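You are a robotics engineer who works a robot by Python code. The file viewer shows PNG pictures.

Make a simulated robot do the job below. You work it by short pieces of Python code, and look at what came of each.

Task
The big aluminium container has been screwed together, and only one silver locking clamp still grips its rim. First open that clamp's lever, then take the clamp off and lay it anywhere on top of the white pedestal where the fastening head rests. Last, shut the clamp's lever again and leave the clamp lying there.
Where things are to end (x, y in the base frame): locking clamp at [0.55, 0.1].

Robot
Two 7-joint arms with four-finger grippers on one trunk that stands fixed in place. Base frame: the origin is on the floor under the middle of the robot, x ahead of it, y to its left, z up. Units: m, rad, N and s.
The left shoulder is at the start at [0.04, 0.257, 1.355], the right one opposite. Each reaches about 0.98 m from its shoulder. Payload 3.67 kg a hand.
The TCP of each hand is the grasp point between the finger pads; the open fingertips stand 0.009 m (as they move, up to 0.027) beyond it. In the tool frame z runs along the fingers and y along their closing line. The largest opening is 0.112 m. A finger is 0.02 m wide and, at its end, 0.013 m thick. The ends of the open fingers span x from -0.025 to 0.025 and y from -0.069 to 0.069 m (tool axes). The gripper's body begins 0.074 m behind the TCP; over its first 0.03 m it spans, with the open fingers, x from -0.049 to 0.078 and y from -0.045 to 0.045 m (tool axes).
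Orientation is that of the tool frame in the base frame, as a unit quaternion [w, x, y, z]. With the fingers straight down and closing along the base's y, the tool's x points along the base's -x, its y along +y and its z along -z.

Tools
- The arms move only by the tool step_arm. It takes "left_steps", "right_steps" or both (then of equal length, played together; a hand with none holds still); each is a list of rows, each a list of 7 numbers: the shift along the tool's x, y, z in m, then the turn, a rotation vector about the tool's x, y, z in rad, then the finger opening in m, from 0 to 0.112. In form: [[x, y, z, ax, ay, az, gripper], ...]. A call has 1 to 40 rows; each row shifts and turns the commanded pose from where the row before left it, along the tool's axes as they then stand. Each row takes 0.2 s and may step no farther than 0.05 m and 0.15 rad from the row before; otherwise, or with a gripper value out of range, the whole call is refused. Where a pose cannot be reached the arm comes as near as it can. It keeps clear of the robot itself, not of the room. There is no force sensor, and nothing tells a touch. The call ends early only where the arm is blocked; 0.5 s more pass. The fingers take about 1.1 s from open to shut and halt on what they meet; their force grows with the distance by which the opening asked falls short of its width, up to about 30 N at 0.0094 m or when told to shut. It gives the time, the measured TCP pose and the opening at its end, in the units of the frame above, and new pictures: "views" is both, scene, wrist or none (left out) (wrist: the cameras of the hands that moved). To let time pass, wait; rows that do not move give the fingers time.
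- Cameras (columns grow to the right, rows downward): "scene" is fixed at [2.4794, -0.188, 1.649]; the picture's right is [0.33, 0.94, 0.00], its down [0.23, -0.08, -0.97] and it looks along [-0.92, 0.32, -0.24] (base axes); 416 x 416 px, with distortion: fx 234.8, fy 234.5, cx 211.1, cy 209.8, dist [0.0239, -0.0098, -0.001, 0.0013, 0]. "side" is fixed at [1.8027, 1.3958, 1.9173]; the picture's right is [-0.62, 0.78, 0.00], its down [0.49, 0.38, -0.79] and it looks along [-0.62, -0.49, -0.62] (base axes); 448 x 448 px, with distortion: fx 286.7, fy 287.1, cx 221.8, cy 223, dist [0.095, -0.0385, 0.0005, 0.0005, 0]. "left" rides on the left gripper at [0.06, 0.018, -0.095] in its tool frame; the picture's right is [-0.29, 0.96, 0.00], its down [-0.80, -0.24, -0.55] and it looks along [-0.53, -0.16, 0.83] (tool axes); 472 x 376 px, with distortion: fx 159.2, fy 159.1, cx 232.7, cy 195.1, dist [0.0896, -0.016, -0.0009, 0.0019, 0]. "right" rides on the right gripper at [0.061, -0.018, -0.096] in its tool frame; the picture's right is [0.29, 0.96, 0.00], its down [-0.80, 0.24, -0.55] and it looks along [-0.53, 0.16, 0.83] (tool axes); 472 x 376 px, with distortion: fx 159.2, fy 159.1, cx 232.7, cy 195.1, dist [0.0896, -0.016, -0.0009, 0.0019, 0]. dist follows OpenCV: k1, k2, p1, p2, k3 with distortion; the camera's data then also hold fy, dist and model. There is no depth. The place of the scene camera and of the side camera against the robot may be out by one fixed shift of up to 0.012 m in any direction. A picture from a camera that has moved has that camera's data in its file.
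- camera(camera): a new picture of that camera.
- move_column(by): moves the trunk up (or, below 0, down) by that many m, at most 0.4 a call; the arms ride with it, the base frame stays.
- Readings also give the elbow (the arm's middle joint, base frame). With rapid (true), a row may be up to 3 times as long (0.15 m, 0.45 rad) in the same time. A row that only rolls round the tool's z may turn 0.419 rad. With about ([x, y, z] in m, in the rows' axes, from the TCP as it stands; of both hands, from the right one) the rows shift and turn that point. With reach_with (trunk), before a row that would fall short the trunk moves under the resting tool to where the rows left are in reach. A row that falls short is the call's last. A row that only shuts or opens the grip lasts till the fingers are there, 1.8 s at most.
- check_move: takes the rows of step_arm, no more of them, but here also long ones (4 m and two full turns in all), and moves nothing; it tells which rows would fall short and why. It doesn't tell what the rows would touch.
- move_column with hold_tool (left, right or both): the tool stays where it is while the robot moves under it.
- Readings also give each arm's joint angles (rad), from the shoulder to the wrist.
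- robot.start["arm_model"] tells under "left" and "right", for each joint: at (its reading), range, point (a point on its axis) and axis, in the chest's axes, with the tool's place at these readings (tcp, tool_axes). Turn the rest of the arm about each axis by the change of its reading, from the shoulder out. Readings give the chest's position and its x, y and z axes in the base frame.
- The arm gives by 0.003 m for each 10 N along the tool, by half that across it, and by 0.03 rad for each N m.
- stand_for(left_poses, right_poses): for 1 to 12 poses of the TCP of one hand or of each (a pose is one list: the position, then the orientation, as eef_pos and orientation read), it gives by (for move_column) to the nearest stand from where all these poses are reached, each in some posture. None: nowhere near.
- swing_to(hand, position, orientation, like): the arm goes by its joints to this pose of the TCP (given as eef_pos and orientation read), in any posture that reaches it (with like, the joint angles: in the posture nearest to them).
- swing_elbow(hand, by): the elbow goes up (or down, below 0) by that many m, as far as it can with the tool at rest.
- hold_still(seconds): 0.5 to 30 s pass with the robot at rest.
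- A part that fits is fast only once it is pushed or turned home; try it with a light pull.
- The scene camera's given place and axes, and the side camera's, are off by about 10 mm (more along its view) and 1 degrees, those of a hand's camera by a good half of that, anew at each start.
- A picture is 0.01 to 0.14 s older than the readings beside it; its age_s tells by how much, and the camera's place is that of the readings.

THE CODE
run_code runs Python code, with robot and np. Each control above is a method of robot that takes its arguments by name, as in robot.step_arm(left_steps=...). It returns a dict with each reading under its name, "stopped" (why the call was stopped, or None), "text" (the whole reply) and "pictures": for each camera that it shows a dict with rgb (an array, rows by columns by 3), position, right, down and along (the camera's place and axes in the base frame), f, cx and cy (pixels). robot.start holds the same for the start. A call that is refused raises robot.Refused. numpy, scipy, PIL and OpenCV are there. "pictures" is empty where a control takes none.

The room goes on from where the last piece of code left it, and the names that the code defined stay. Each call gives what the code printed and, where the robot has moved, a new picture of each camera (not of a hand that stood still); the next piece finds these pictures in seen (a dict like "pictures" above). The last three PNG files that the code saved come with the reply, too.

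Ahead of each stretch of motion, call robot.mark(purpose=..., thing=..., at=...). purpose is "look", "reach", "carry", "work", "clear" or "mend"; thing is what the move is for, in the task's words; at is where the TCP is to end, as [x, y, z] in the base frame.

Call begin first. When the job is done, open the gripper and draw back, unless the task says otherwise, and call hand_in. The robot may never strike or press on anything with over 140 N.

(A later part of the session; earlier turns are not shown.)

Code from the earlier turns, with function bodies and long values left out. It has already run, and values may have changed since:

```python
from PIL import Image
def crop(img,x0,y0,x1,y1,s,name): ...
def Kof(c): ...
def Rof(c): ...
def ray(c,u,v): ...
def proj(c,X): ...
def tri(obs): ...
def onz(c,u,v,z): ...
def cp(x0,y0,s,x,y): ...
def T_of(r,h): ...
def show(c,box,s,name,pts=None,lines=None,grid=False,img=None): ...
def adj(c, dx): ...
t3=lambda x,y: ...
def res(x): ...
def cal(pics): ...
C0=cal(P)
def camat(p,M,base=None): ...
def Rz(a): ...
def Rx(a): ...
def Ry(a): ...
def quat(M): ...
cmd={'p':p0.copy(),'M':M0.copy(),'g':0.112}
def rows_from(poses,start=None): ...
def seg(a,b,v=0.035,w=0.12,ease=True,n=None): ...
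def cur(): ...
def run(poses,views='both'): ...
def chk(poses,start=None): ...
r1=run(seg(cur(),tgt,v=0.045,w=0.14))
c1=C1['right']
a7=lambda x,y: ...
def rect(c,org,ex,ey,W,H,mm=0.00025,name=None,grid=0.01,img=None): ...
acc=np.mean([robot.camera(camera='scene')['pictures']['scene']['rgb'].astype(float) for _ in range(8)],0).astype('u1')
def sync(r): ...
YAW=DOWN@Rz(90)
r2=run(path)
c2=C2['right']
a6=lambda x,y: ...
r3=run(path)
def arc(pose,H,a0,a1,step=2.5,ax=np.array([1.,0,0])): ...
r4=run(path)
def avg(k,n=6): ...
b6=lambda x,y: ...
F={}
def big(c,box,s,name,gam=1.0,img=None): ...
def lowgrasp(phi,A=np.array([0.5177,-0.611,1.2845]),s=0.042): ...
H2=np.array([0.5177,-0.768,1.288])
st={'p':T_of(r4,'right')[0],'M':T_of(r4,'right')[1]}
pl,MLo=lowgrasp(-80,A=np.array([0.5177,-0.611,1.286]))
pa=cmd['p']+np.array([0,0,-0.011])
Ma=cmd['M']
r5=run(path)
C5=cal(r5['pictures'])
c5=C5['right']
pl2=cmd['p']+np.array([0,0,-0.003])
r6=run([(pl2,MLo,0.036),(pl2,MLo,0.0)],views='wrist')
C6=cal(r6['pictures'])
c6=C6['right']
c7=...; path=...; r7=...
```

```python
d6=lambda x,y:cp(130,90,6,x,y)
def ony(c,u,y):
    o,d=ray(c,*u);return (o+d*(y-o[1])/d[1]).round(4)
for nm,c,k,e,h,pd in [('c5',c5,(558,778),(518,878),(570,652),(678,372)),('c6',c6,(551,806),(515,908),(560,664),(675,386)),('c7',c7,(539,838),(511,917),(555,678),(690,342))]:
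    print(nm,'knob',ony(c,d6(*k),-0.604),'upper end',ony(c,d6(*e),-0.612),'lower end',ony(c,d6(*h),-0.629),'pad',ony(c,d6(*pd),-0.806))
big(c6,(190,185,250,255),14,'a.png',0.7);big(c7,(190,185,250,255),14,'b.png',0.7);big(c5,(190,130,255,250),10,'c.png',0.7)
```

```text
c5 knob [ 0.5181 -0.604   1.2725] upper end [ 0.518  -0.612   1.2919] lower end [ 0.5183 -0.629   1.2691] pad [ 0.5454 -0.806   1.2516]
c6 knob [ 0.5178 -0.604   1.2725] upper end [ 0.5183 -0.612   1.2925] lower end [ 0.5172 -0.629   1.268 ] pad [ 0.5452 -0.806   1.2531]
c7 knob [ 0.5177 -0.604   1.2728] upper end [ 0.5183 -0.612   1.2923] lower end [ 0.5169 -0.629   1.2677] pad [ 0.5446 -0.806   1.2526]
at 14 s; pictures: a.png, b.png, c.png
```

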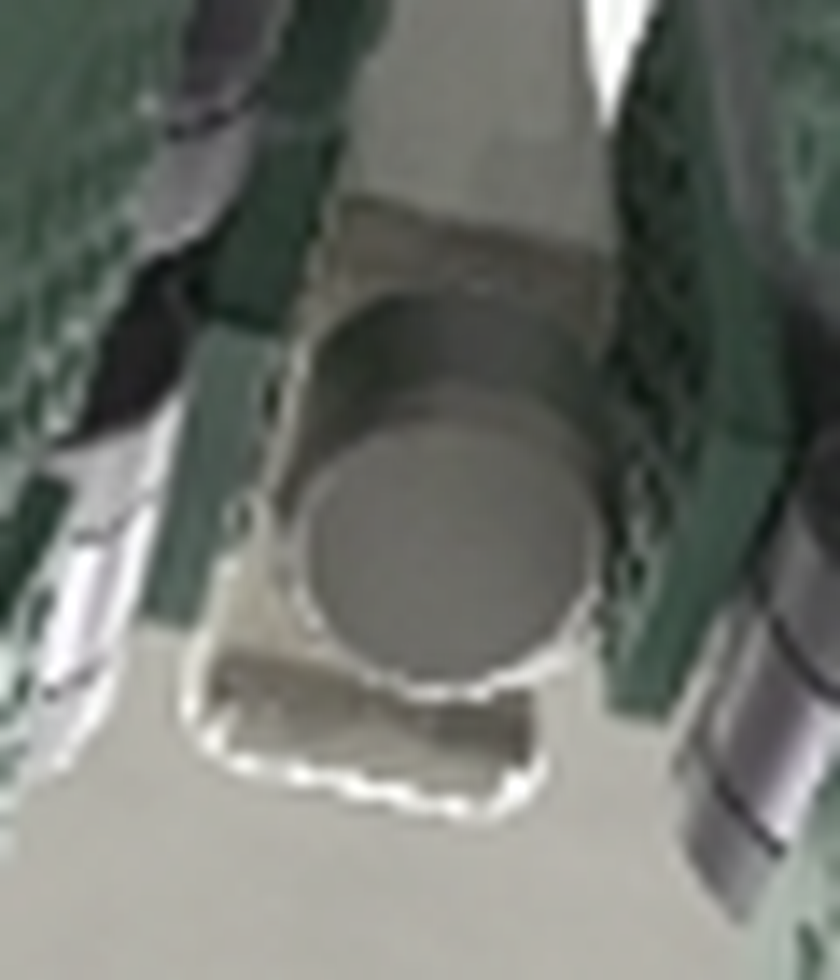

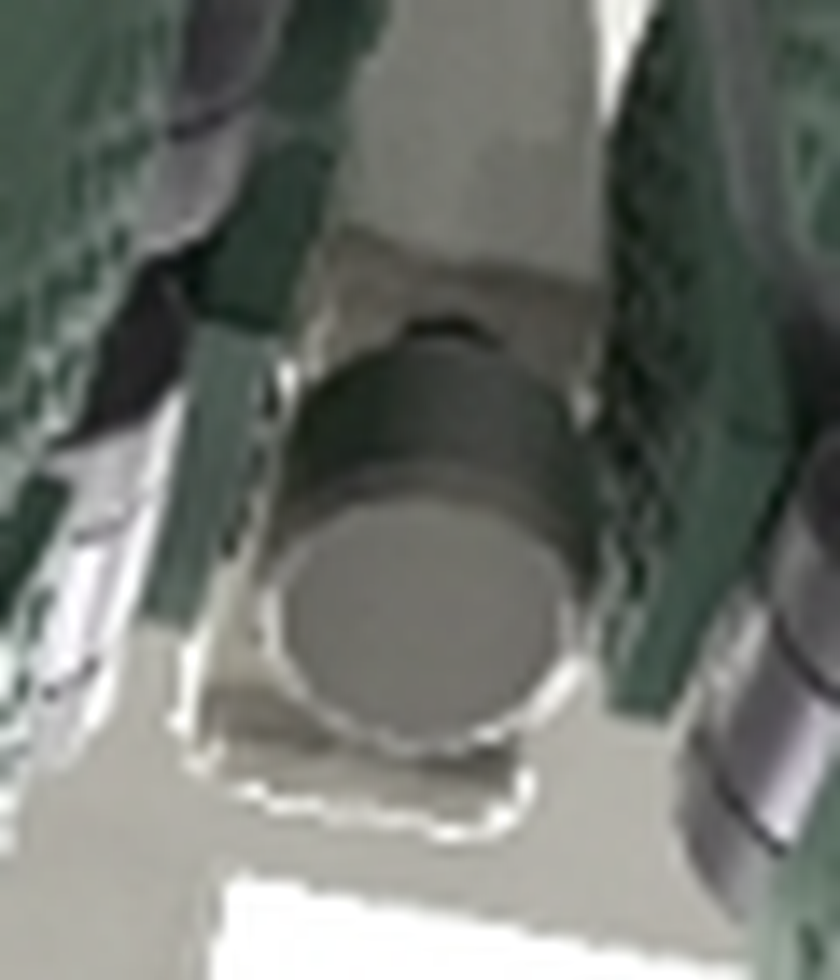

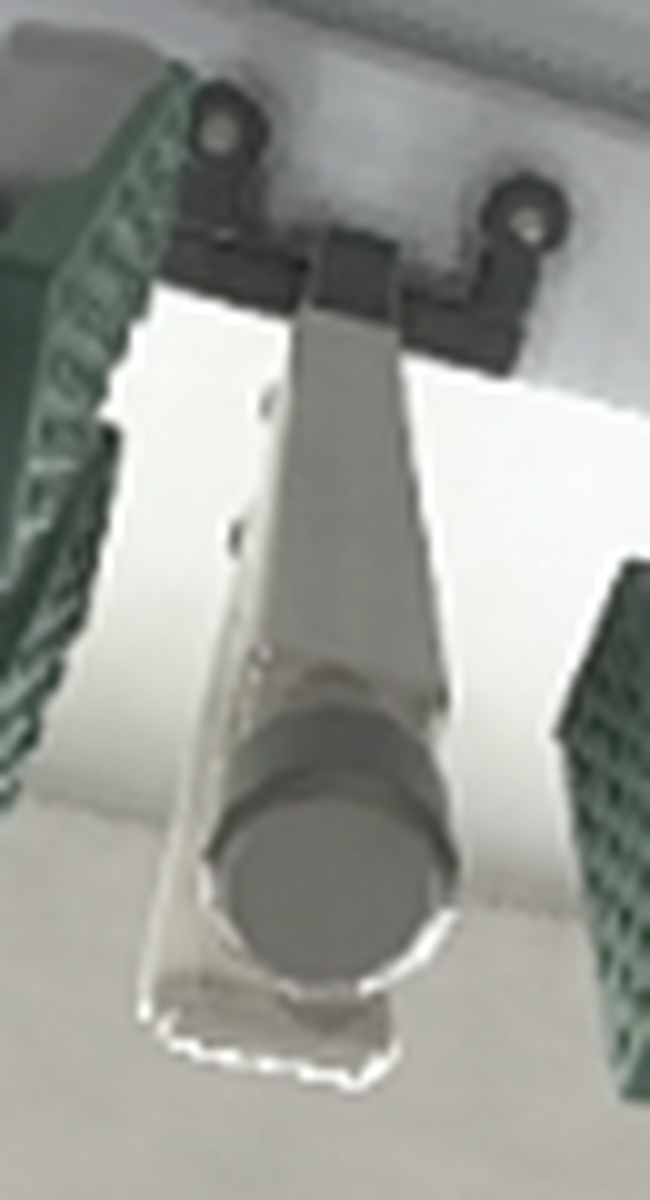

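```python
now=avg('scene',12)
fr={'acc':acc,'r2':r2['pictures']['scene']['rgb'],'r3':r3['pictures']['scene']['rgb'],'r4':r4['pictures']['scene']['rgb'],'r5':r5['pictures']['scene']['rgb'],'now':now}
np.set_printoptions(linewidth=220)
for k,v in fr.items():
    print(k);print(v[192:202,42:69].mean(2).round().astype(int))
ims=[rect(C0['scene'],[0.518,-0.87,1.33],[0,1,0],[0,0,-1],0.29,0.07,mm=0.0003,img=fr[k]) for k in ['acc','r3','r4','r5','now']]
Image.fromarray(np.vstack([np.array(i) for i in ims])).save('a.png')
for r in (robot.start,r1,r2,r3,r4,r5,r6,r7): print(np.array(r['chest axes'])[2],r['chest position'])
```

```text
acc
[[197 186 175 168 175 198 199 198 198 197 198 197 198 198 198 197 197 196 197 197 196 197 197 196 196 196 196]
 [178 165 163 163 174 197 199 197 202 200 197 194 191 191 192 188 191 189 193 194 192 193 196 197 196 196 196]
 [173 158 151 150 162 186 187 185 204 196 174 160 153 159 168 165 176 166 168 191 185 169 189 196 195 195 194]
 [154 127 122 122 124 131 131 129 141 138 125 121 136 153 168 158 150 145 137 144 145 162 201 196 193 194 193]
 [106  98 101 109 114 133 137 139 150 145 108  93 131 160 182 190 191 190 187 180 172 171 170 174 184 193 194]
 [114 114 128 140 129 133 136 138 143 146 131 116 110 112 140 172 183 177 172 168 157 151 153 147 142 181 193]
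 [121 120 121 123 119 119 120 119 120 123 123 122 120 122 133 148 154 146 140 139 131 130 130 112 108 169 193]
 [120 116 120 128 128 128 129 128 130 135 137 141 145 149 152 155 161 164 169 172 172 181 179 163 161 186 194]
 [107  86 139 183 187 188 192 193 193 194 194 195 194 194 194 194 195 196 197 196 195 194 193 191 191 194 194]
 [100  64 133 197 199 197 196 197 196 196 196 196 196 196 196 196 196 197 197 196 194 192 191 191 192 193 193]]
r2
[[195 185 172 164 174 199 200 200 199 197 198 200 197 180 160 154 150 185 165 149 143 149 189 195 199 197 197]
 [176 162 159 161 171 197 199 197 201 200 198 196 192 190 186 181 182 186 179 165 157 172 198 199 197 197 197]
 [172 157 149 147 160 186 185 186 205 195 173 158 150 150 151 146 156 153 152 163 164 159 190 197 195 195 194]
 [154 127 120 123 124 131 132 131 141 139 124 118 134 150 164 153 145 139 133 135 139 157 201 200 194 194 193]
 [106  98 102 109 113 131 137 140 151 144 109  92 131 161 182 190 190 190 187 180 170 170 170 174 185 193 194]
 [113 115 128 140 128 132 136 137 143 144 131 118 110 110 139 167 179 172 168 166 156 149 154 146 142 181 193]
 [121 121 120 123 121 119 120 119 120 122 122 122 118 121 130 142 148 141 138 136 130 131 129 112 108 170 193]
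 [120 116 121 128 128 128 130 128 130 135 136 141 144 149 151 156 161 163 169 171 172 180 179 164 161 187 195]
 [107  87 138 184 186 190 194 194 192 194 195 195 195 195 195 195 196 196 197 195 195 195 193 192 191 194 194]
 [100  64 133 198 200 198 198 197 196 194 196 196 197 197 196 197 197 196 196 196 195 194 191 192 191 194 194]]
r3
[[196 185 172 163 172 200 200 199 198 198 198 198 197 189 157 144 122  69  92 143 141 118 102 172 199 197 197]
 [174 163 161 159 170 198 199 198 200 200 198 194 187 178 147 133 118  87 110 142 137 116 107 179 198 197 195]
 [169 158 154 153 166 190 188 188 205 196 173 157 149 158 147 137 129 119 145 137 127 119 128 178 196 195 194]
 [151 127 123 121 124 132 130 130 140 136 119 113 129 145 142 140 134 123 136 145 141 142 185 194 194 196 194]
 [104  98 102 109 112 132 137 139 150 144 108  94 130 160 179 184 181 184 164 147 137 130 160 171 185 194 195]
 [113 114 127 138 128 133 136 137 143 144 128 117 112 112 143 174 176 170 164 160 149 144 152 142 142 183 195]
 [120 119 119 122 119 119 120 119 118 121 118 120 120 120 133 147 146 137 134 135 127 130 130 111 107 170 193]
 [120 115 121 128 128 129 129 127 130 135 136 141 145 149 151 154 159 161 166 170 170 181 180 163 161 187 195]
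 [106  87 139 185 188 189 193 194 194 195 193 196 195 195 194 194 194 196 198 197 195 195 193 192 191 195 195]
 [101  63 131 199 199 198 196 197 196 196 196 197 196 196 196 196 198 198 197 196 195 194 192 191 191 193 193]]
r4
[[197 185 171 163 172 199 200 199 198 197 198 197 181 141 126 110  68 105 134 130 117  94 178 199 197 196 196]
 [174 159 159 159 168 193 200 201 199 199 198 191 176 140 129 124  90 107 134 132 127 109 173 196 197 196 195]
 [153 145 153 159 154 168 186 197 187 187 180 162 142 135 132 125  99 100 111 110 113 126 174 195 196 195 194]
 [147 125 122 125 122 126 131 136 133 136 127 122 140 153 159 160 136 127 117 107 107 131 171 186 193 195 194]
 [104  94  91  98 120 144 145 149 158 152 111  90 124 164 177 183 182 187 188 180 169 162 167 174 185 194 195]
 [110 107 112 125 135 145 141 135 138 138 129 117 120 138 140 144 149 152 158 160 163 149 143 139 140 181 195]
 [120 118 118 120 120 121 118 117 120 121 123 126 131 138 133 125 125 129 131 136 141 134 129 113 111 174 194]
 [120 115 121 127 128 127 127 129 136 139 142 147 151 155 159 160 167 173 172 174 176 180 182 169 168 188 195]
 [105  83 135 183 191 192 194 193 194 194 195 196 195 195 195 197 196 197 197 197 193 193 192 190 193 195 194]
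 [101  62 130 197 199 198 198 196 196 195 196 197 197 196 196 196 197 195 195 196 195 192 191 191 192 193 193]]
r5
[[196 187 174 167 174 199 199 199 200 198 198 198 198 198 198 198 198 198 197 196 197 198 198 198 198 197 197]
 [178 167 164 164 174 198 200 198 201 200 198 195 190 192 192 188 193 191 195 194 198 196 199 199 199 199 199]
 [172 161 158 158 171 195 191 192 205 197 177 161 156 162 171 166 175 177 194 197 198 182 195 199 199 193 190]
 [133 126 123 123 125 134 132 132 140 139 125 121 138 155 170 160 151 150 145 142 144 156 195 190 167 126 107]
 [101  98 103 107 111 132 138 140 151 146 111  97 134 163 184 191 189 188 180 163 143 120 112 106  97  95 119]
 [115 118 130 136 125 133 136 138 143 144 133 121 114 115 145 172 178 174 159 144 133 122 117  87  98 152 166]
 [122 121 121 122 118 120 120 118 120 122 120 118 120 122 130 146 169 170 169 176 176 165 143  85  76 125 130]
 [120 115 120 128 127 129 129 127 130 136 137 140 143 148 149 151 158 150 149 154 154 140 117  76  62  78  76]
 [107  87 138 183 188 189 193 193 193 193 195 196 194 194 195 195 183 151 142 115  87  75  74  67  60  58  74]
 [101  64 135 197 200 198 197 196 195 196 197 197 197 197 195 197 195 175 165 123  85  88 113 121  93  73 108]]
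now
[[196 185 174 167 175 198 199 198 198 198 198 197 197 198 198 197 197 197 196 197 196 196 197 197 197 196 196]
 [178 166 164 166 174 196 202 199 198 198 198 196 191 191 191 191 190 195 194 198 199 195 196 196 196 196 195]
 [168 159 158 166 167 182 198 190 185 186 185 174 162 163 170 174 177 197 196 205 204 191 196 197 196 196 196]
 [133 124 123 125 124 128 134 135 146 147 133 129 139 151 159 154 152 154 148 156 181 182 201 202 196 194 194]
 [106  99 101 102 114 135 139 139 148 144 116 111 146 163 182 191 192 188 181 176 175 158 161 181 179 162 157]
 [117 106 116 122 128 139 139 139 143 149 152 147 133 117 140 171 186 178 166 166 173 165 151 132 114 105 118]
 [122 119 120 122 122 122 121 120 121 126 131 130 125 122 125 137 158 170 161 163 172 169 154 100  78 128 155]
 [120 115 119 128 128 128 128 127 128 128 133 135 138 142 144 145 150 147 145 149 152 152 143  94  65 111 131]
 [107  85 134 182 184 185 187 188 192 193 194 194 194 195 195 195 191 150 136 132 125 114 104  89  65  67  90]
 [101  64 133 197 199 196 196 195 195 196 196 196 196 197 196 197 196 171 151 136 142 142 140 120  79  59  75]]
[ 0.0032 -0.0015  1.    ] [0.0043, -0.0017, 1.3547]
[ 0.0032 -0.0021  1.    ] [0.0041, -0.0023, 1.3525]
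[ 0.004  -0.0021  1.    ] [0.0045, -0.0013, 1.3533]
[ 0.0032 -0.0021  1.    ] [0.0041, -0.0029, 1.3529]
[ 0.0052 -0.004   1.    ] [0.0068, -0.0049, 1.3537]
[ 0.004  -0.0016  1.    ] [0.0051, -0.0024, 1.3545]
[ 0.0037 -0.0018  1.    ] [0.0047, -0.0027, 1.3545]
[ 2.3e-03 -6.0e-04  1.0e+00] [0.0031, -0.0021, 1.3549]
at 14 s; pictures: a.png
```

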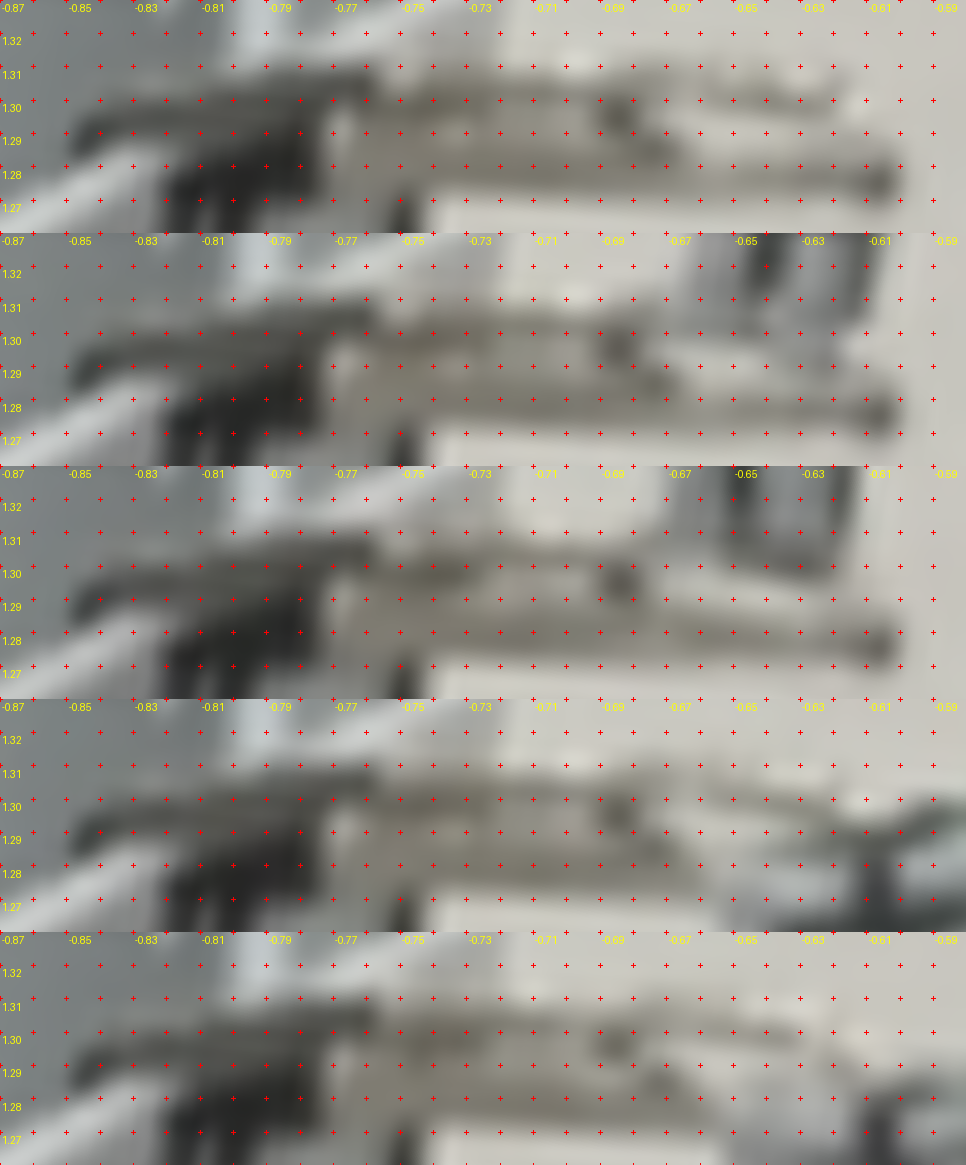

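```python
A=np.array([0.5177,-0.612,1.2855])
pu=A+(0.028-0.026)*MLo[:,2]-0.025*MLo[:,0]-np.array([0.0008,-0.001,0.001])
print(pu)
robot.mark(purpose='mend',thing="locking clamp's lever",at=list(pu))
pa=cmd['p']+np.array([0,0,0.006]);Ma=cmd['M']
path=[(pa,Ma,0.0),(pa,Ma,0.036)]+seg((pa,Ma,0.036),(pu,MLo,0.036),v=0.02)
r8=run(path)
C8=cal(r8['pictures']);c8=C8['right']
show(c8,(150,60,330,240),7,'a.png')
```

```text
[ 0.5169     -0.61731082  1.3087729 ]
t 16.1 stopped None pos [ 0.5182 -0.6159  1.3104] err [0.0013 0.0014 0.0016] rot err [ 0.006  0.001 -0.008] open 0.0355 elbow [0.1903, -0.4963, 1.5669] q [-0.494, 2.375, 0.127, 1.887, 0.998, -1.773, 2.253] chest [0.0048, -0.0011, 1.3539]
at 16 s; pictures: scene, right, side, a.png
```

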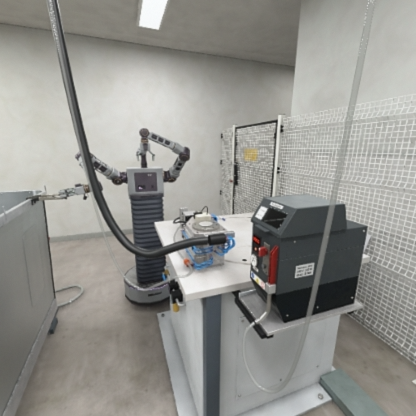

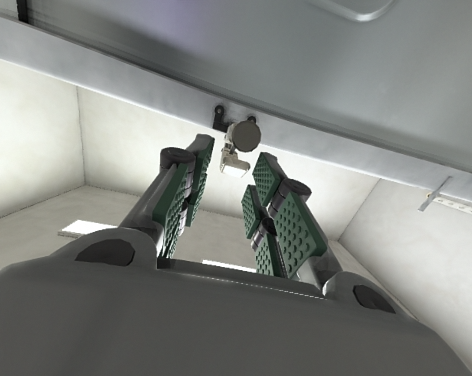

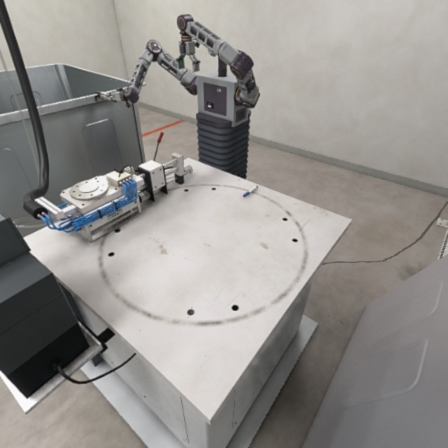

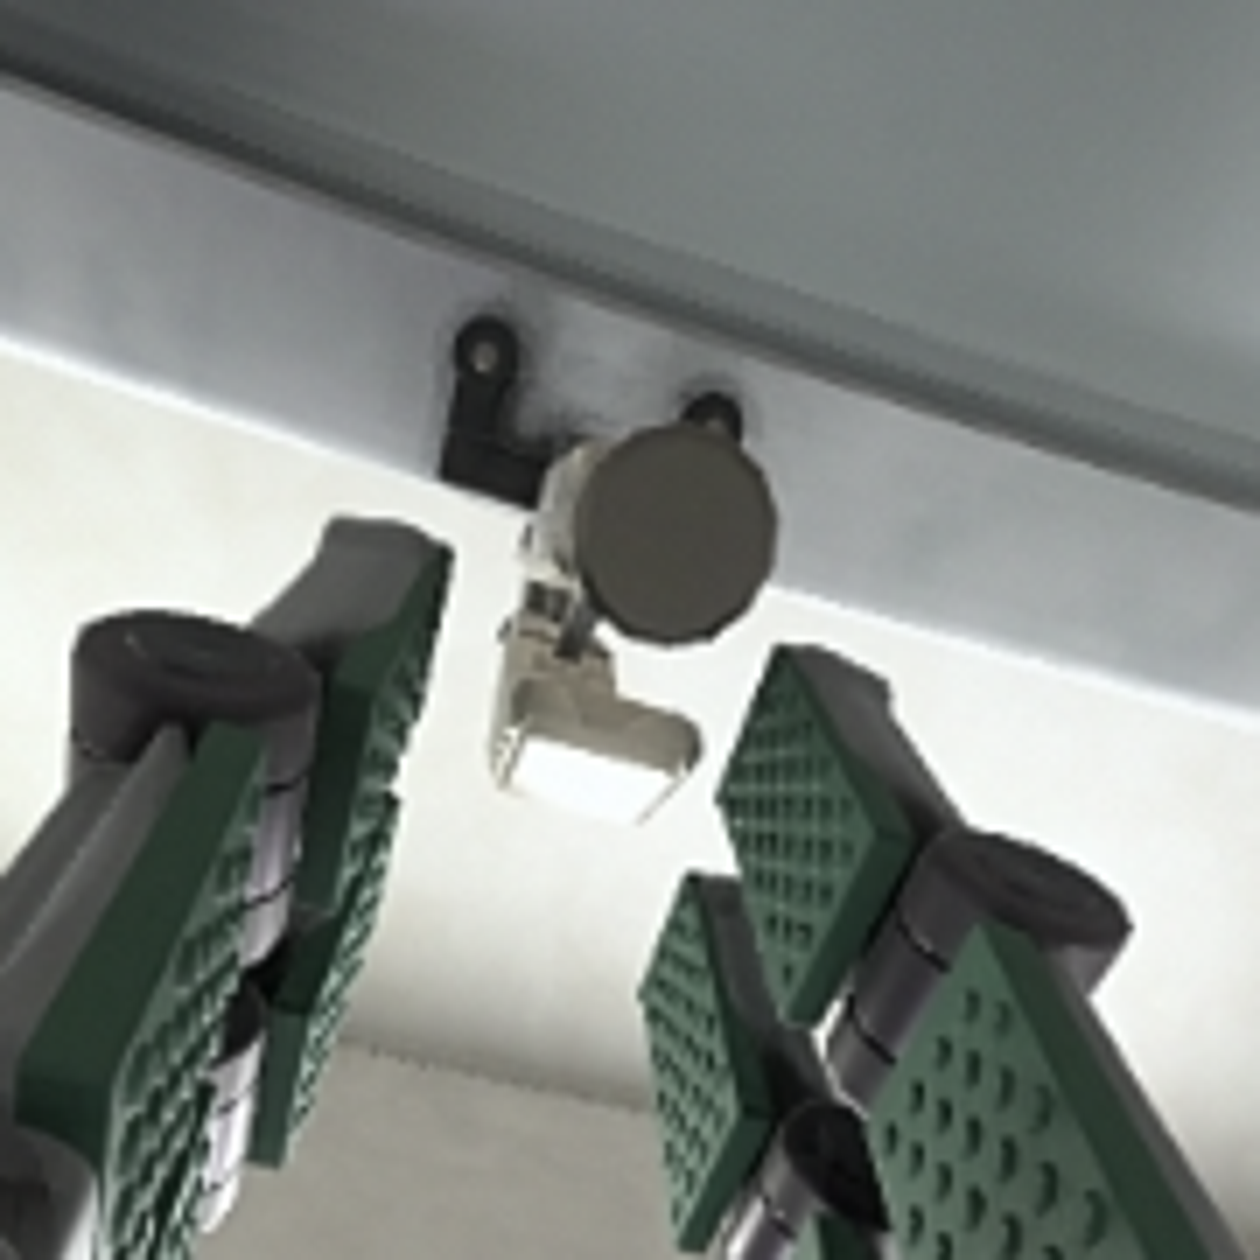

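```python
pu2=cmd['p']+np.array([0,-0.001,-0.001])
robot.mark(purpose='reach',thing="locking clamp's lever",at=list(pu2))
r9=run([(pu2,MLo,0.03),(pu2,MLo,0.0)],views='wrist')
C9=cal(r9['pictures']);c9=C9['right']
show(c9,(180,90,300,210),9,'a.png')
up=np.array([0,0.1,0.995])
path=[(pu2+up*s,MLo,0.0) for s in (0.004,0.008,0.012,0.016)]
robot.mark(purpose='work',thing="locking clamp's lever",at=list(path[-1][0]))
r10=run(path)
C10=cal(r10['pictures']);c10=C10['right']
show(c10,(180,90,300,210),9,'b.png')
rect(C0['scene'],[0.518,-0.90,1.40],[0,1,0],[0,0,-1],0.34,0.2,mm=0.0003,name='c.png',img=avg('scene'))
print(r9['chest axes'],r10['chest axes'])
```

```text
t 16.7 stopped None pos [ 0.5188 -0.6177  1.3101] err [0.0019 0.0006 0.0023] rot err [ 0.004  0.003 -0.008] open 0.0191 elbow [0.1874, -0.4989, 1.5652] q [-0.494, 2.374, 0.124, 1.887, 0.995, -1.772, 2.253] chest [0.0053, -0.001, 1.3539]
t 18.0 stopped None pos [ 0.5168 -0.6182  1.3178] err [-0.0001 -0.0015 -0.0059] rot err [ 0.022  0.005 -0.006] open 0.0191 elbow [0.183, -0.4973, 1.5701] q [-0.457, 2.367, 0.126, 1.897, 1.005, -1.773, 2.227] chest [0.0084, -0.0043, 1.3543]
[[1.0, 0.0001, -0.0041], [-0.0001, 1.0, 0.0014], [0.0041, -0.0014, 1.0]] [[1.0, 0.0, -0.006], [0.0, 1.0, 0.0038], [0.006, -0.0038, 1.0]]
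at 18 s; pictures: scene, right, side, a.png, b.png, c.png
```

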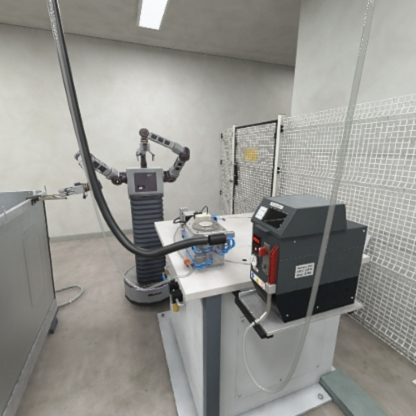

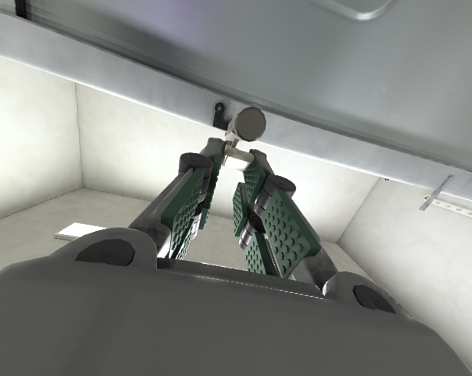

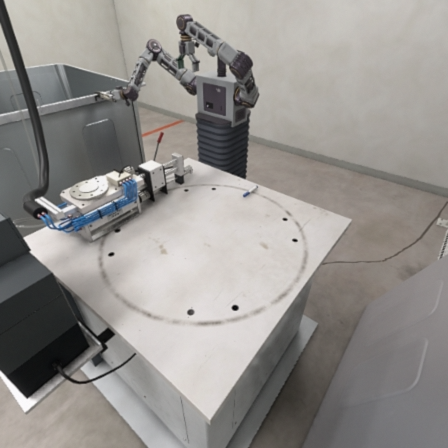

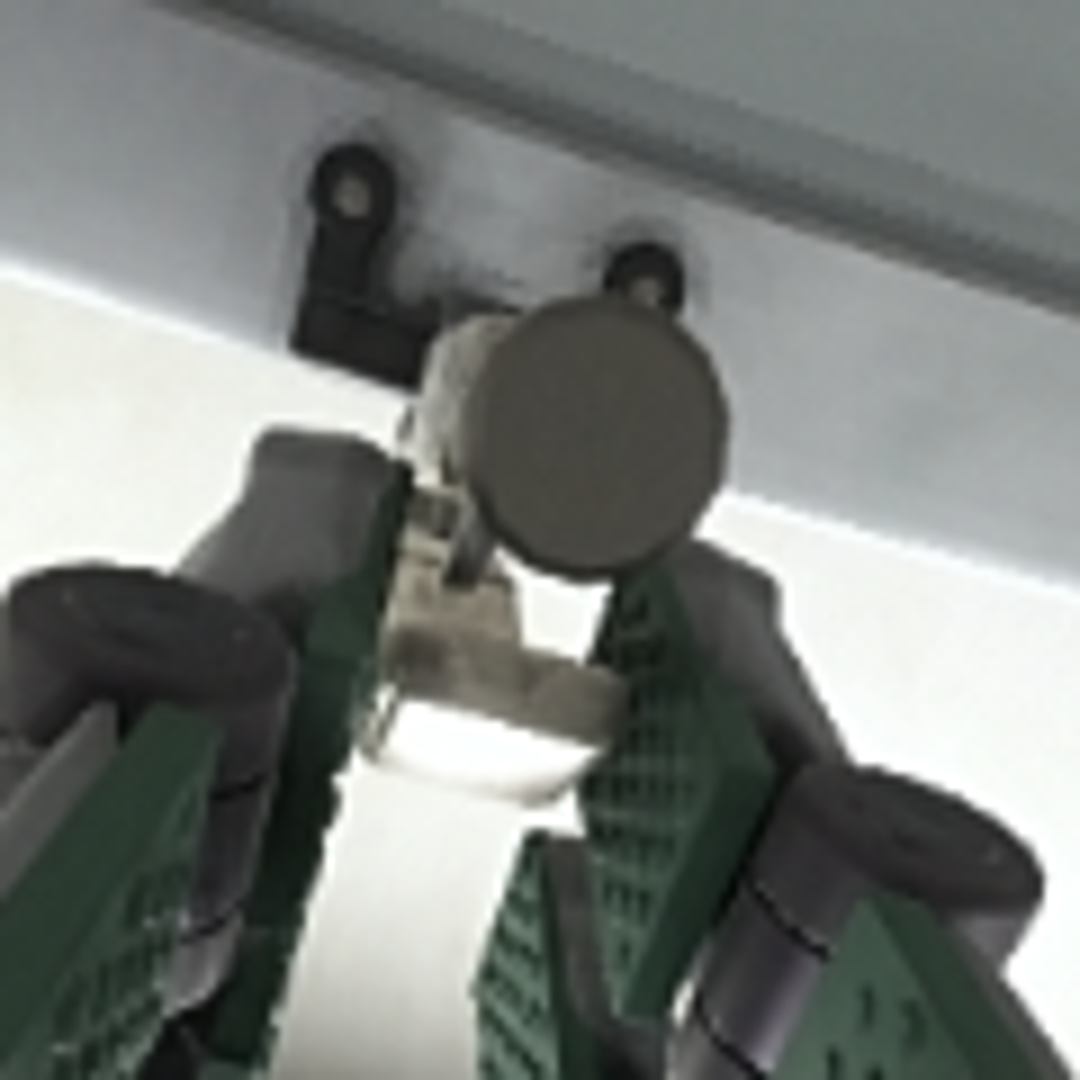

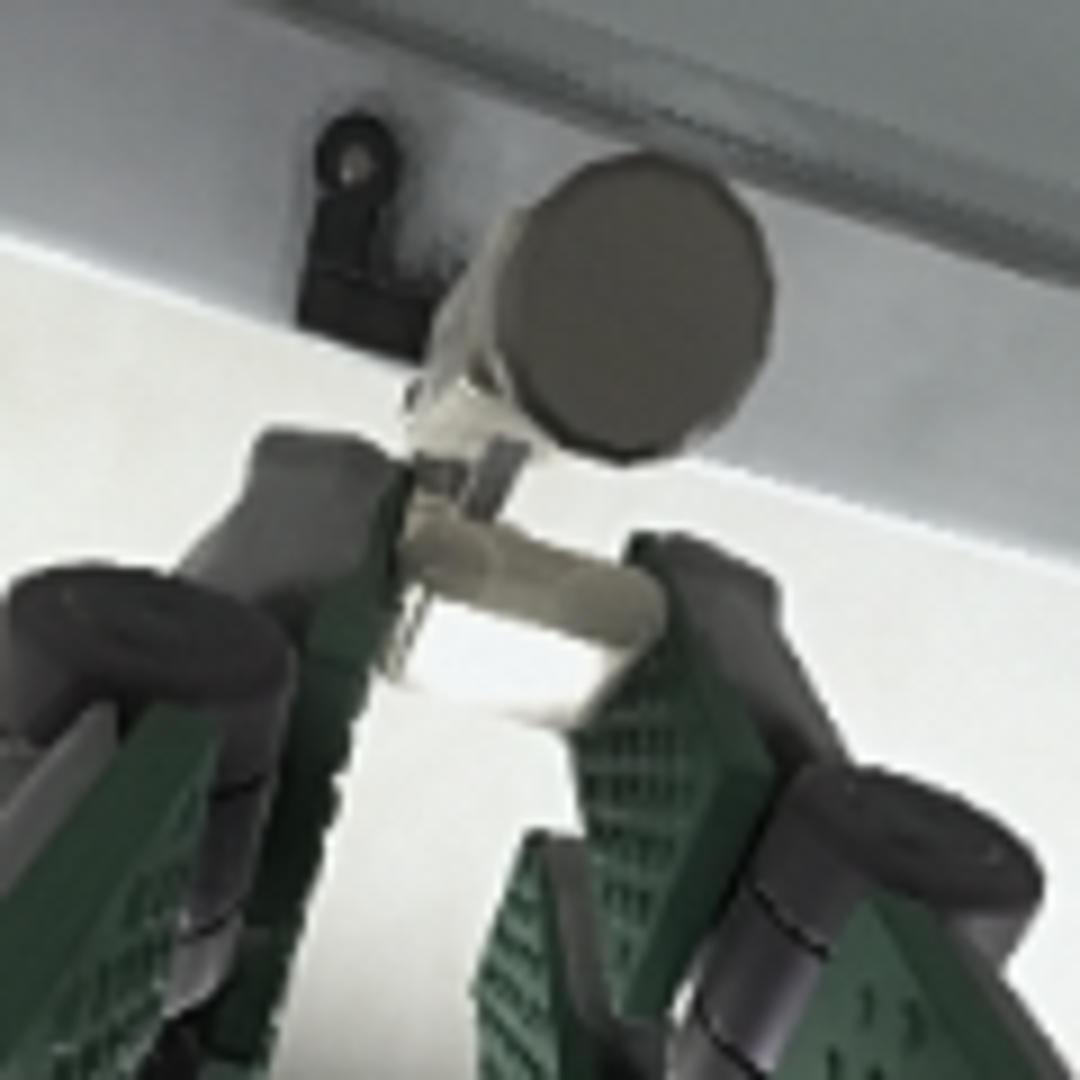

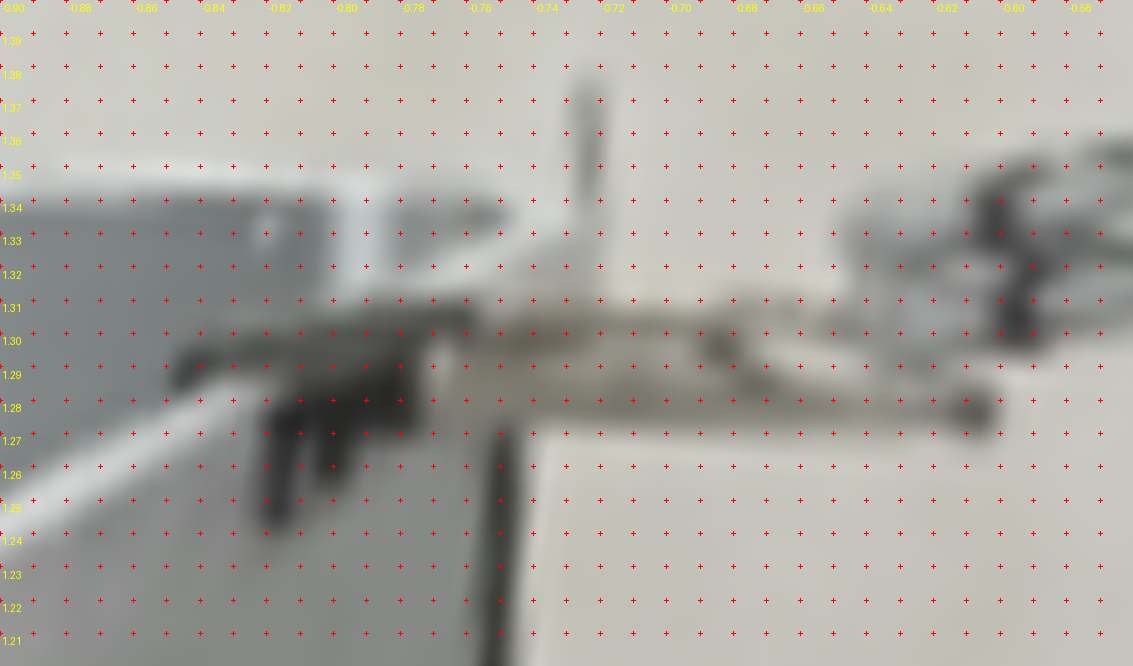

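```python
e9=lambda x,y:cp(180,90,9,x,y)
for nm,c,k,e,pd in [('c9',c9,(597,437),(505,690),(350,195)),('c10',c10,(635,308),(537,585),(355,165))]:
    print(nm,'knob',ony(c,e9(*k),-0.604),'upper end',ony(c,e9(*e),-0.612),'pad',ony(c,e9(*pd),-0.806))
e7=lambda x,y:cp(150,60,7,x,y)
print('c8',ony(c8,e7(676,533),-0.604),ony(c8,e7(606,722),-0.612))
print(tri([(c5,*d6(558,778)),(c8,*e7(676,533)),(c9,*e9(597,437))]))
print(tri([(c5,*d6(518,862)),(c8,*e7(606,722)),(c9,*e9(505,690))]))
print('rivet1',tri([(c5,*d6(520,483)),(c8,*e7(524,545)),(c2,*cp(178,200,18,385,470))]))
print('rivet2',tri([(c5,*d6(502,562)),(c8,*e7(504,632)),(c1,*cp(148,155,16,620,570))]))
a10=np.mean([robot.camera(camera='right')['pictures']['right']['rgb'].astype(float) for _ in range(8)],0).astype('u1')
big(c10,(215,100,275,175),16,'a.png',1.0,a10);big(c8,(210,110,270,185),16,'b.png',1.0)
```

```text
c9 knob [ 0.5188 -0.604   1.2739] upper end [ 0.5187 -0.612   1.2915] pad [ 0.4908 -0.806   1.2543]
c10 knob [ 0.5182 -0.604   1.2744] upper end [ 0.5182 -0.612   1.2915] pad [ 0.4901 -0.806   1.2536]
c8 [ 0.5181 -0.604   1.2727] [ 0.5179 -0.612   1.2895]
(array([ 0.5185, -0.6053,  1.2733]), [0.0002, 0.0007, 0.0008])
(array([ 0.5182, -0.6133,  1.2907]), [0.0005, 0.001, 0.0012])
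rivet1 (array([ 0.5082, -0.781 ,  1.2885]), [0.0007, 0.001, 0.0007])
rivet2 (array([ 0.5092, -0.7543,  1.3041]), [0.0009, 0.0009, 0.0017])
at 18 s; pictures: a.png, b.png
```

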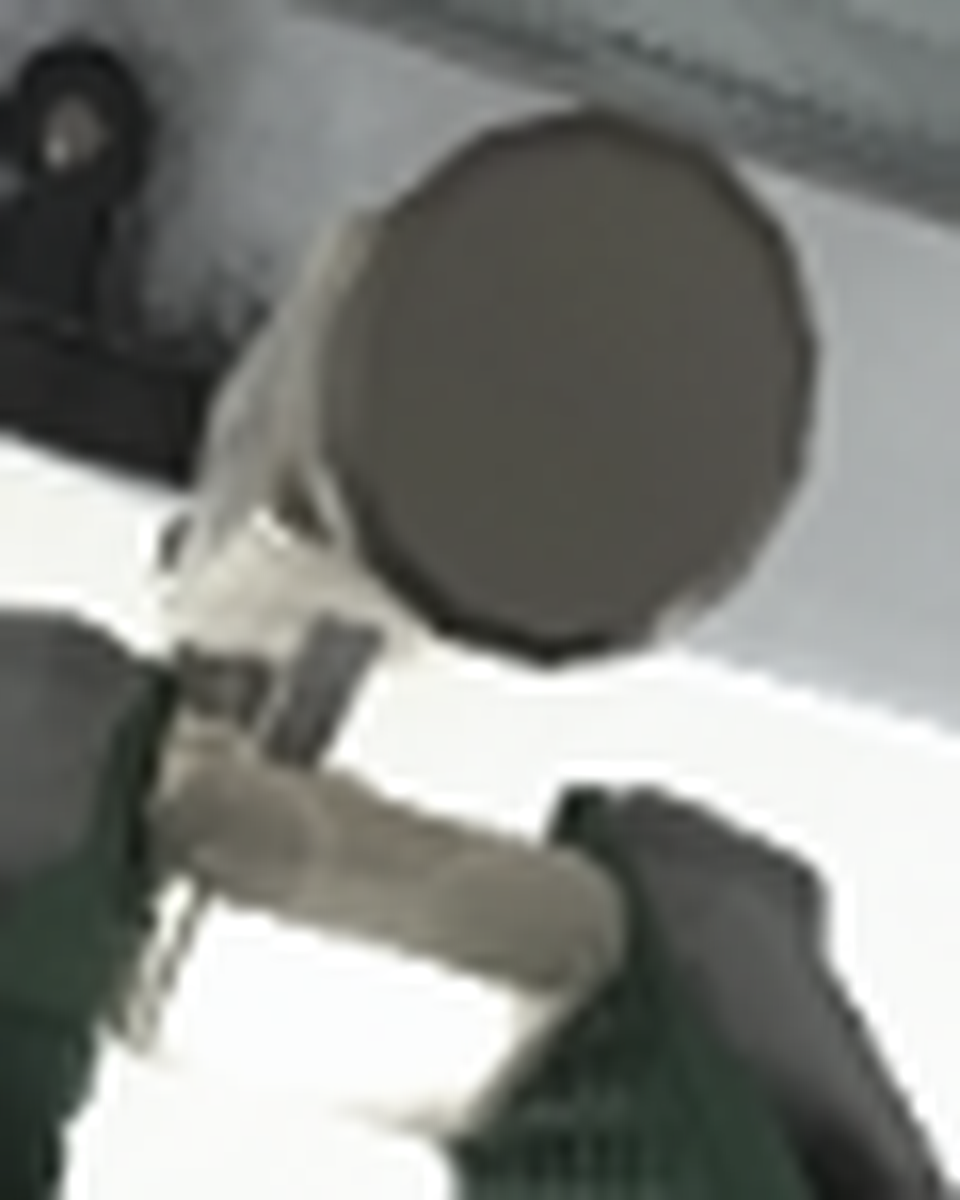

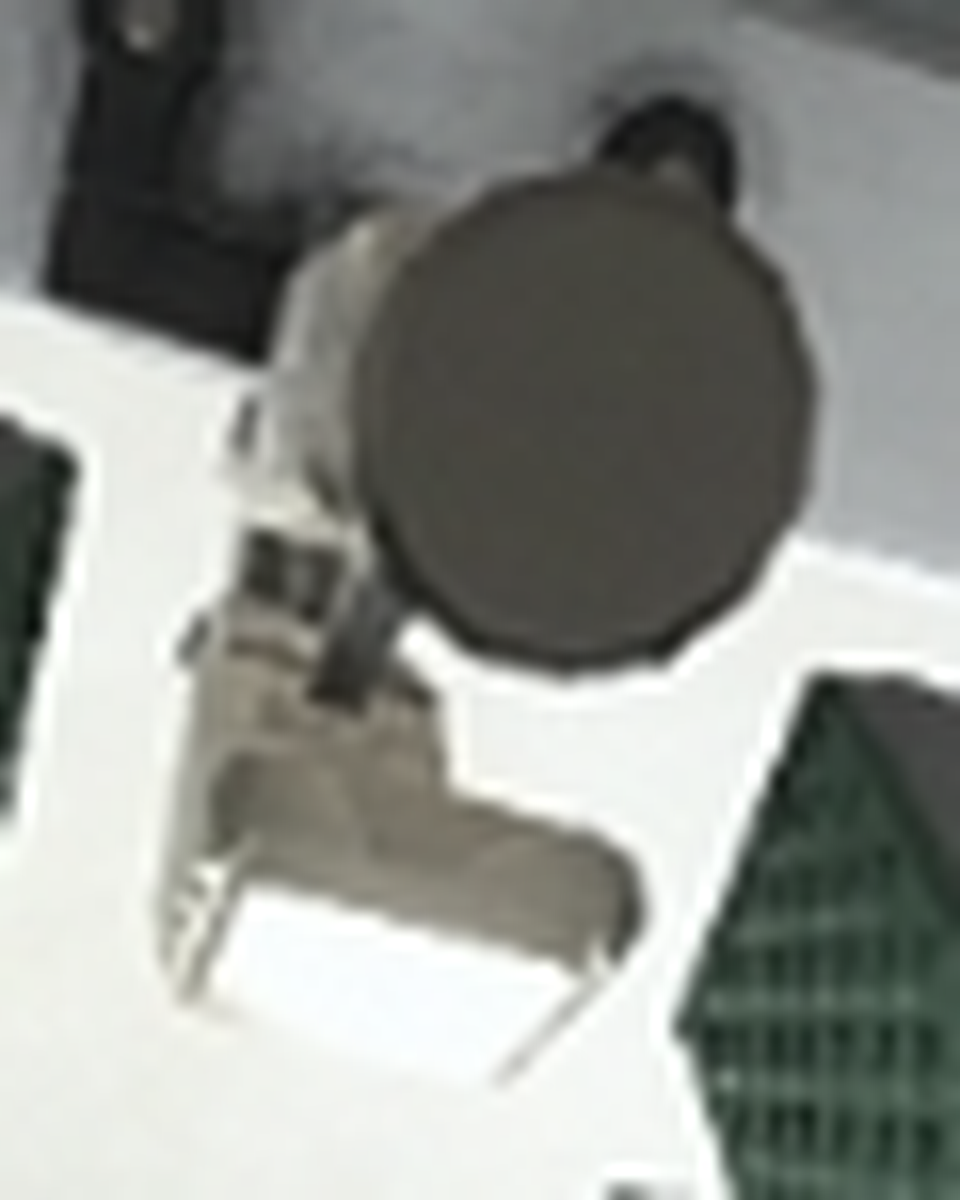

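```python
i1=rect(c8,[0.495,-0.613,1.305],[1,0,0],[0,0,-1],0.05,0.05,mm=0.0001,grid=0.005)
i2=rect(c8,[0.495,-0.6055,1.305],[1,0,0],[0,0,-1],0.05,0.05,mm=0.0001,grid=0.005)
i3=rect(c9,[0.495,-0.613,1.305],[1,0,0],[0,0,-1],0.05,0.05,mm=0.0001,grid=0.005)
Image.fromarray(np.hstack([np.array(i)[:499,:499] for i in (i1,i2,i3)])).save('a.png')
aH=32
MH=Rx(2)@Ry(90-aH)@Rx(-90)@YAW
print(MH.round(3))
E=np.array([0.5272,-0.613,1.2885])   # near bottom edge of the lever end, +x side
def hookpose(t,gap,depth=0.013,M=MH):
    return E-M@np.array([0.025-t,0.0564-gap,0.009-depth])
ph=hookpose(-0.006,0.002);print(ph,hookpose(0.006,0.002))
c=camat(ph,MH)
kn=[[0.5183+0.008*np.cos(t),-0.6055,1.2733+0.008*np.sin(t)] for t in np.linspace(0,6.283,17)]
en=[[0.5093,-0.613,1.2885],[0.5272,-0.613,1.2885],[0.5272,-0.613,1.2925],[0.5093,-0.613,1.2925],[0.5093,-0.613,1.2885]]
show(c,(220,120,400,260),6,'b.png',lines=[kn,en,[[0.5272,-0.613,1.2925],[0.5272,-0.66,1.31],[0.5272,-0.75,1.313]],[[0.5093,-0.613,1.2925],[0.5093,-0.66,1.31],[0.5093,-0.75,1.313]]])
chk(seg(cur(),(ph,MH,0.112))+arc((ph,MH,0.112),np.array([0.518,-0.753,1.304]),0,40,5))
```

```text
[[-0.848  0.53  -0.   ]
 [ 0.018  0.03  -0.999]
 [-0.53  -0.848 -0.035]]
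[ 0.52466188 -0.61918092  1.3508836 ] [ 0.51448531 -0.61895899  1.34452845]
every row is in reach
at 18 s; pictures: scene, side, a.png, b.png
```

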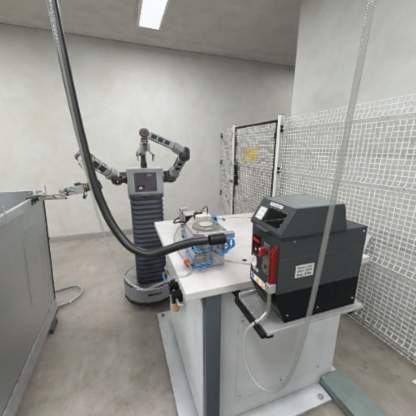

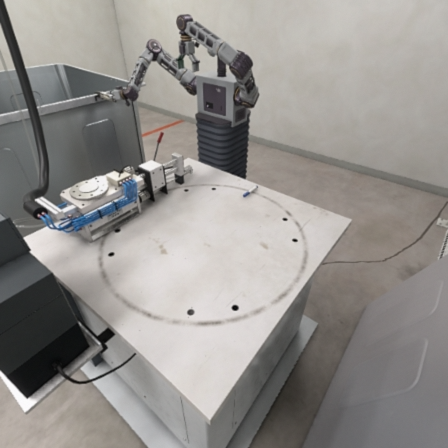

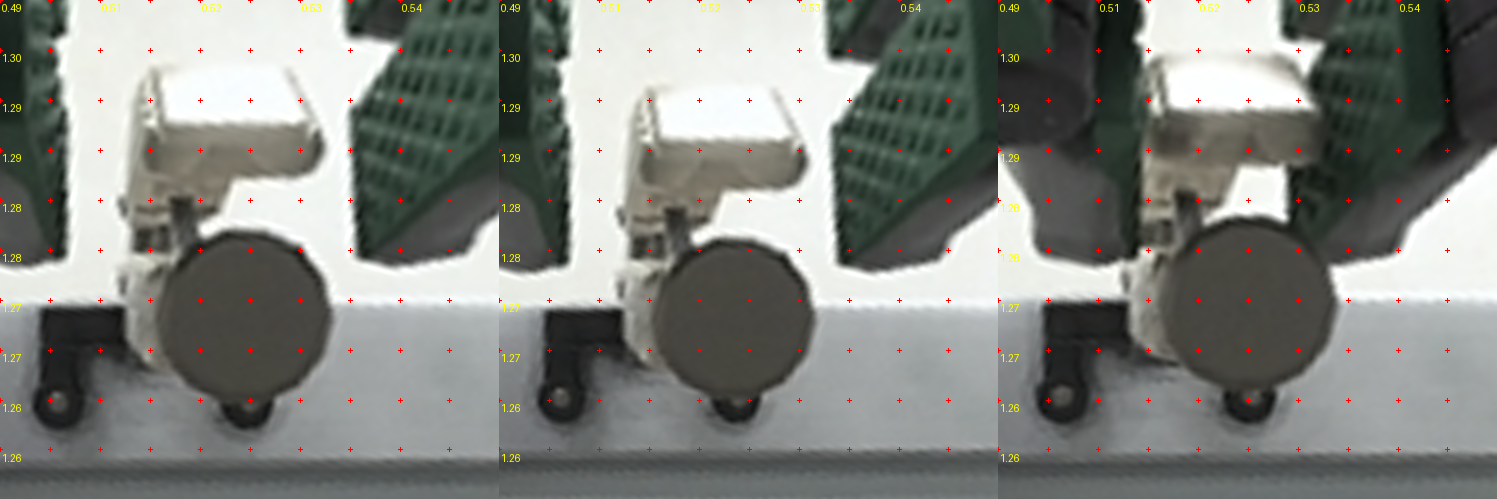

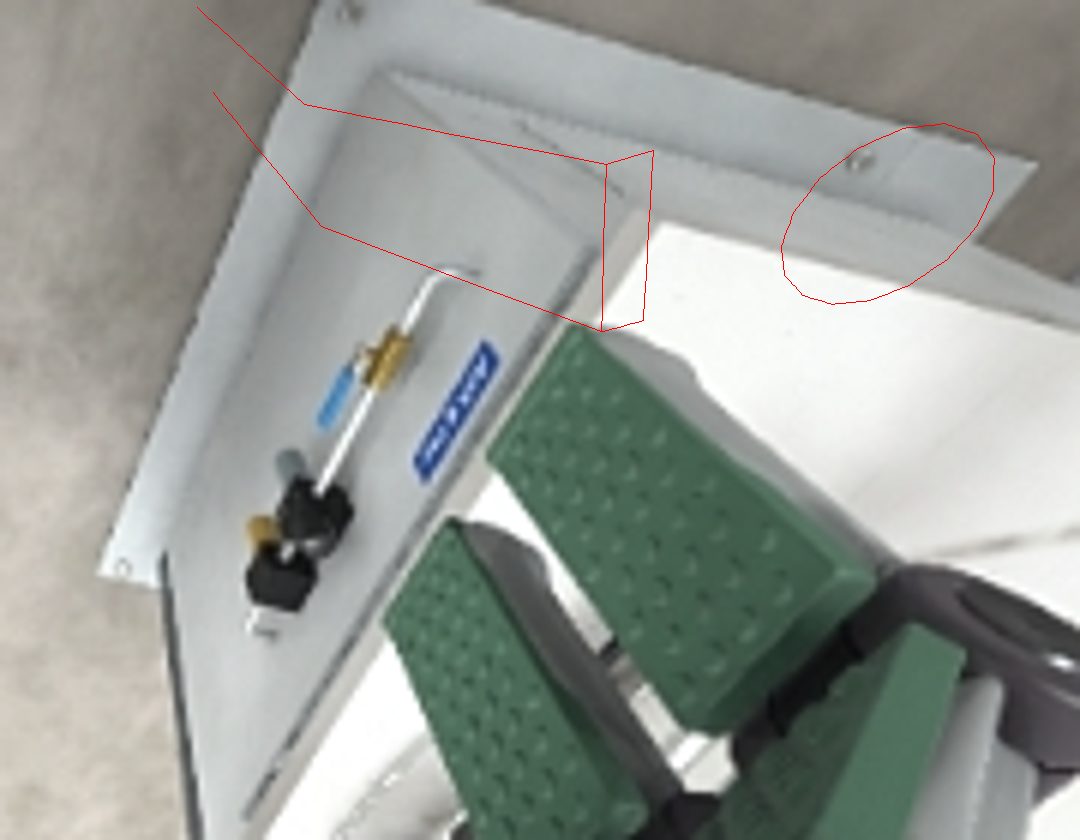

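```python
E=np.array([0.5272,-0.613,1.288])
ph=hookpose(-0.005,0.002)-np.array([0.001,0.0005,0.0012])
robot.mark(purpose='mend',thing="locking clamp's lever",at=list(ph))
pa=cmd['p']+np.array([0,0,-0.008]);Ma=cmd['M']
mid=seg((pa,Ma,0.04),(ph,MH,0.112),n=10)
mid=[(p+np.array([0,0.03,0])*np.sin(np.pi*(i+1)/10)**0.7*(i<9),M,min(0.112,0.04+0.018*(i+1))) for i,(p,M,g) in enumerate(mid)]
path=[(pa,Ma,0.0),(pa,Ma,0.04)]+mid
for p,M,g in path[1:]: print((M.T@(np.array([0.5272,-0.613,1.29])-p)).round(3),(M.T@(np.array([0.5263,-0.605,1.273])-p)).round(3),(M.T@(np.array([0.5095,-0.613,1.29])-p)).round(3),round(g,3))
print(np.abs(np.array(rows_from(path))).max(0))
r11=run(path)
C11=cal(r11['pictures']);c11=C11['right']
show(c11,(250,120,390,240),8,'a.png',lines=[kn,en])
```

```text
[0.026 0.01  0.001] [ 0.044  0.009 -0.004] [ 0.026 -0.007  0.001] 0.04
[0.025 0.011 0.014] [0.043 0.011 0.009] [ 0.026 -0.006  0.014] 0.058
[0.026 0.013 0.021] [0.044 0.015 0.016] [ 0.028 -0.004  0.021] 0.076
[0.027 0.016 0.026] [0.045 0.02  0.02 ] [ 0.032 -0.001  0.026] 0.094
[0.029 0.021 0.029] [0.046 0.026 0.023] [0.036 0.004 0.029] 0.112
[0.031 0.026 0.029] [0.047 0.034 0.023] [0.039 0.01  0.029] 0.112
[0.031 0.032 0.027] [0.046 0.042 0.021] [0.042 0.018 0.027] 0.112
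[0.031 0.038 0.023] [0.045 0.05  0.016] [0.043 0.026 0.023] 0.112
[0.03  0.044 0.017] [0.042 0.057 0.01 ] [0.044 0.033 0.017] 0.112
[0.029 0.049 0.009] [0.039 0.063 0.002] [0.043 0.039 0.009] 0.112
[ 0.027  0.052 -0.005] [ 0.037  0.066 -0.012] [ 0.042  0.043 -0.005] 0.112
[0.00787846 0.00220058 0.01325679 0.00927153 0.01672629 0.13258909 0.112     ]
t 20.9 stopped None pos [ 0.523  -0.6191  1.3508] err [0.0002 0.0006 0.0021] rot err [ 0.003  0.007 -0.002] open 0.112 elbow [0.191, -0.4867, 1.5766] q [-0.485, 2.414, 0.113, 1.869, 0.913, -1.833, 1.204] chest [0.0063, -0.0031, 1.3537]
at 21 s; pictures: scene, right, side, a.png
```

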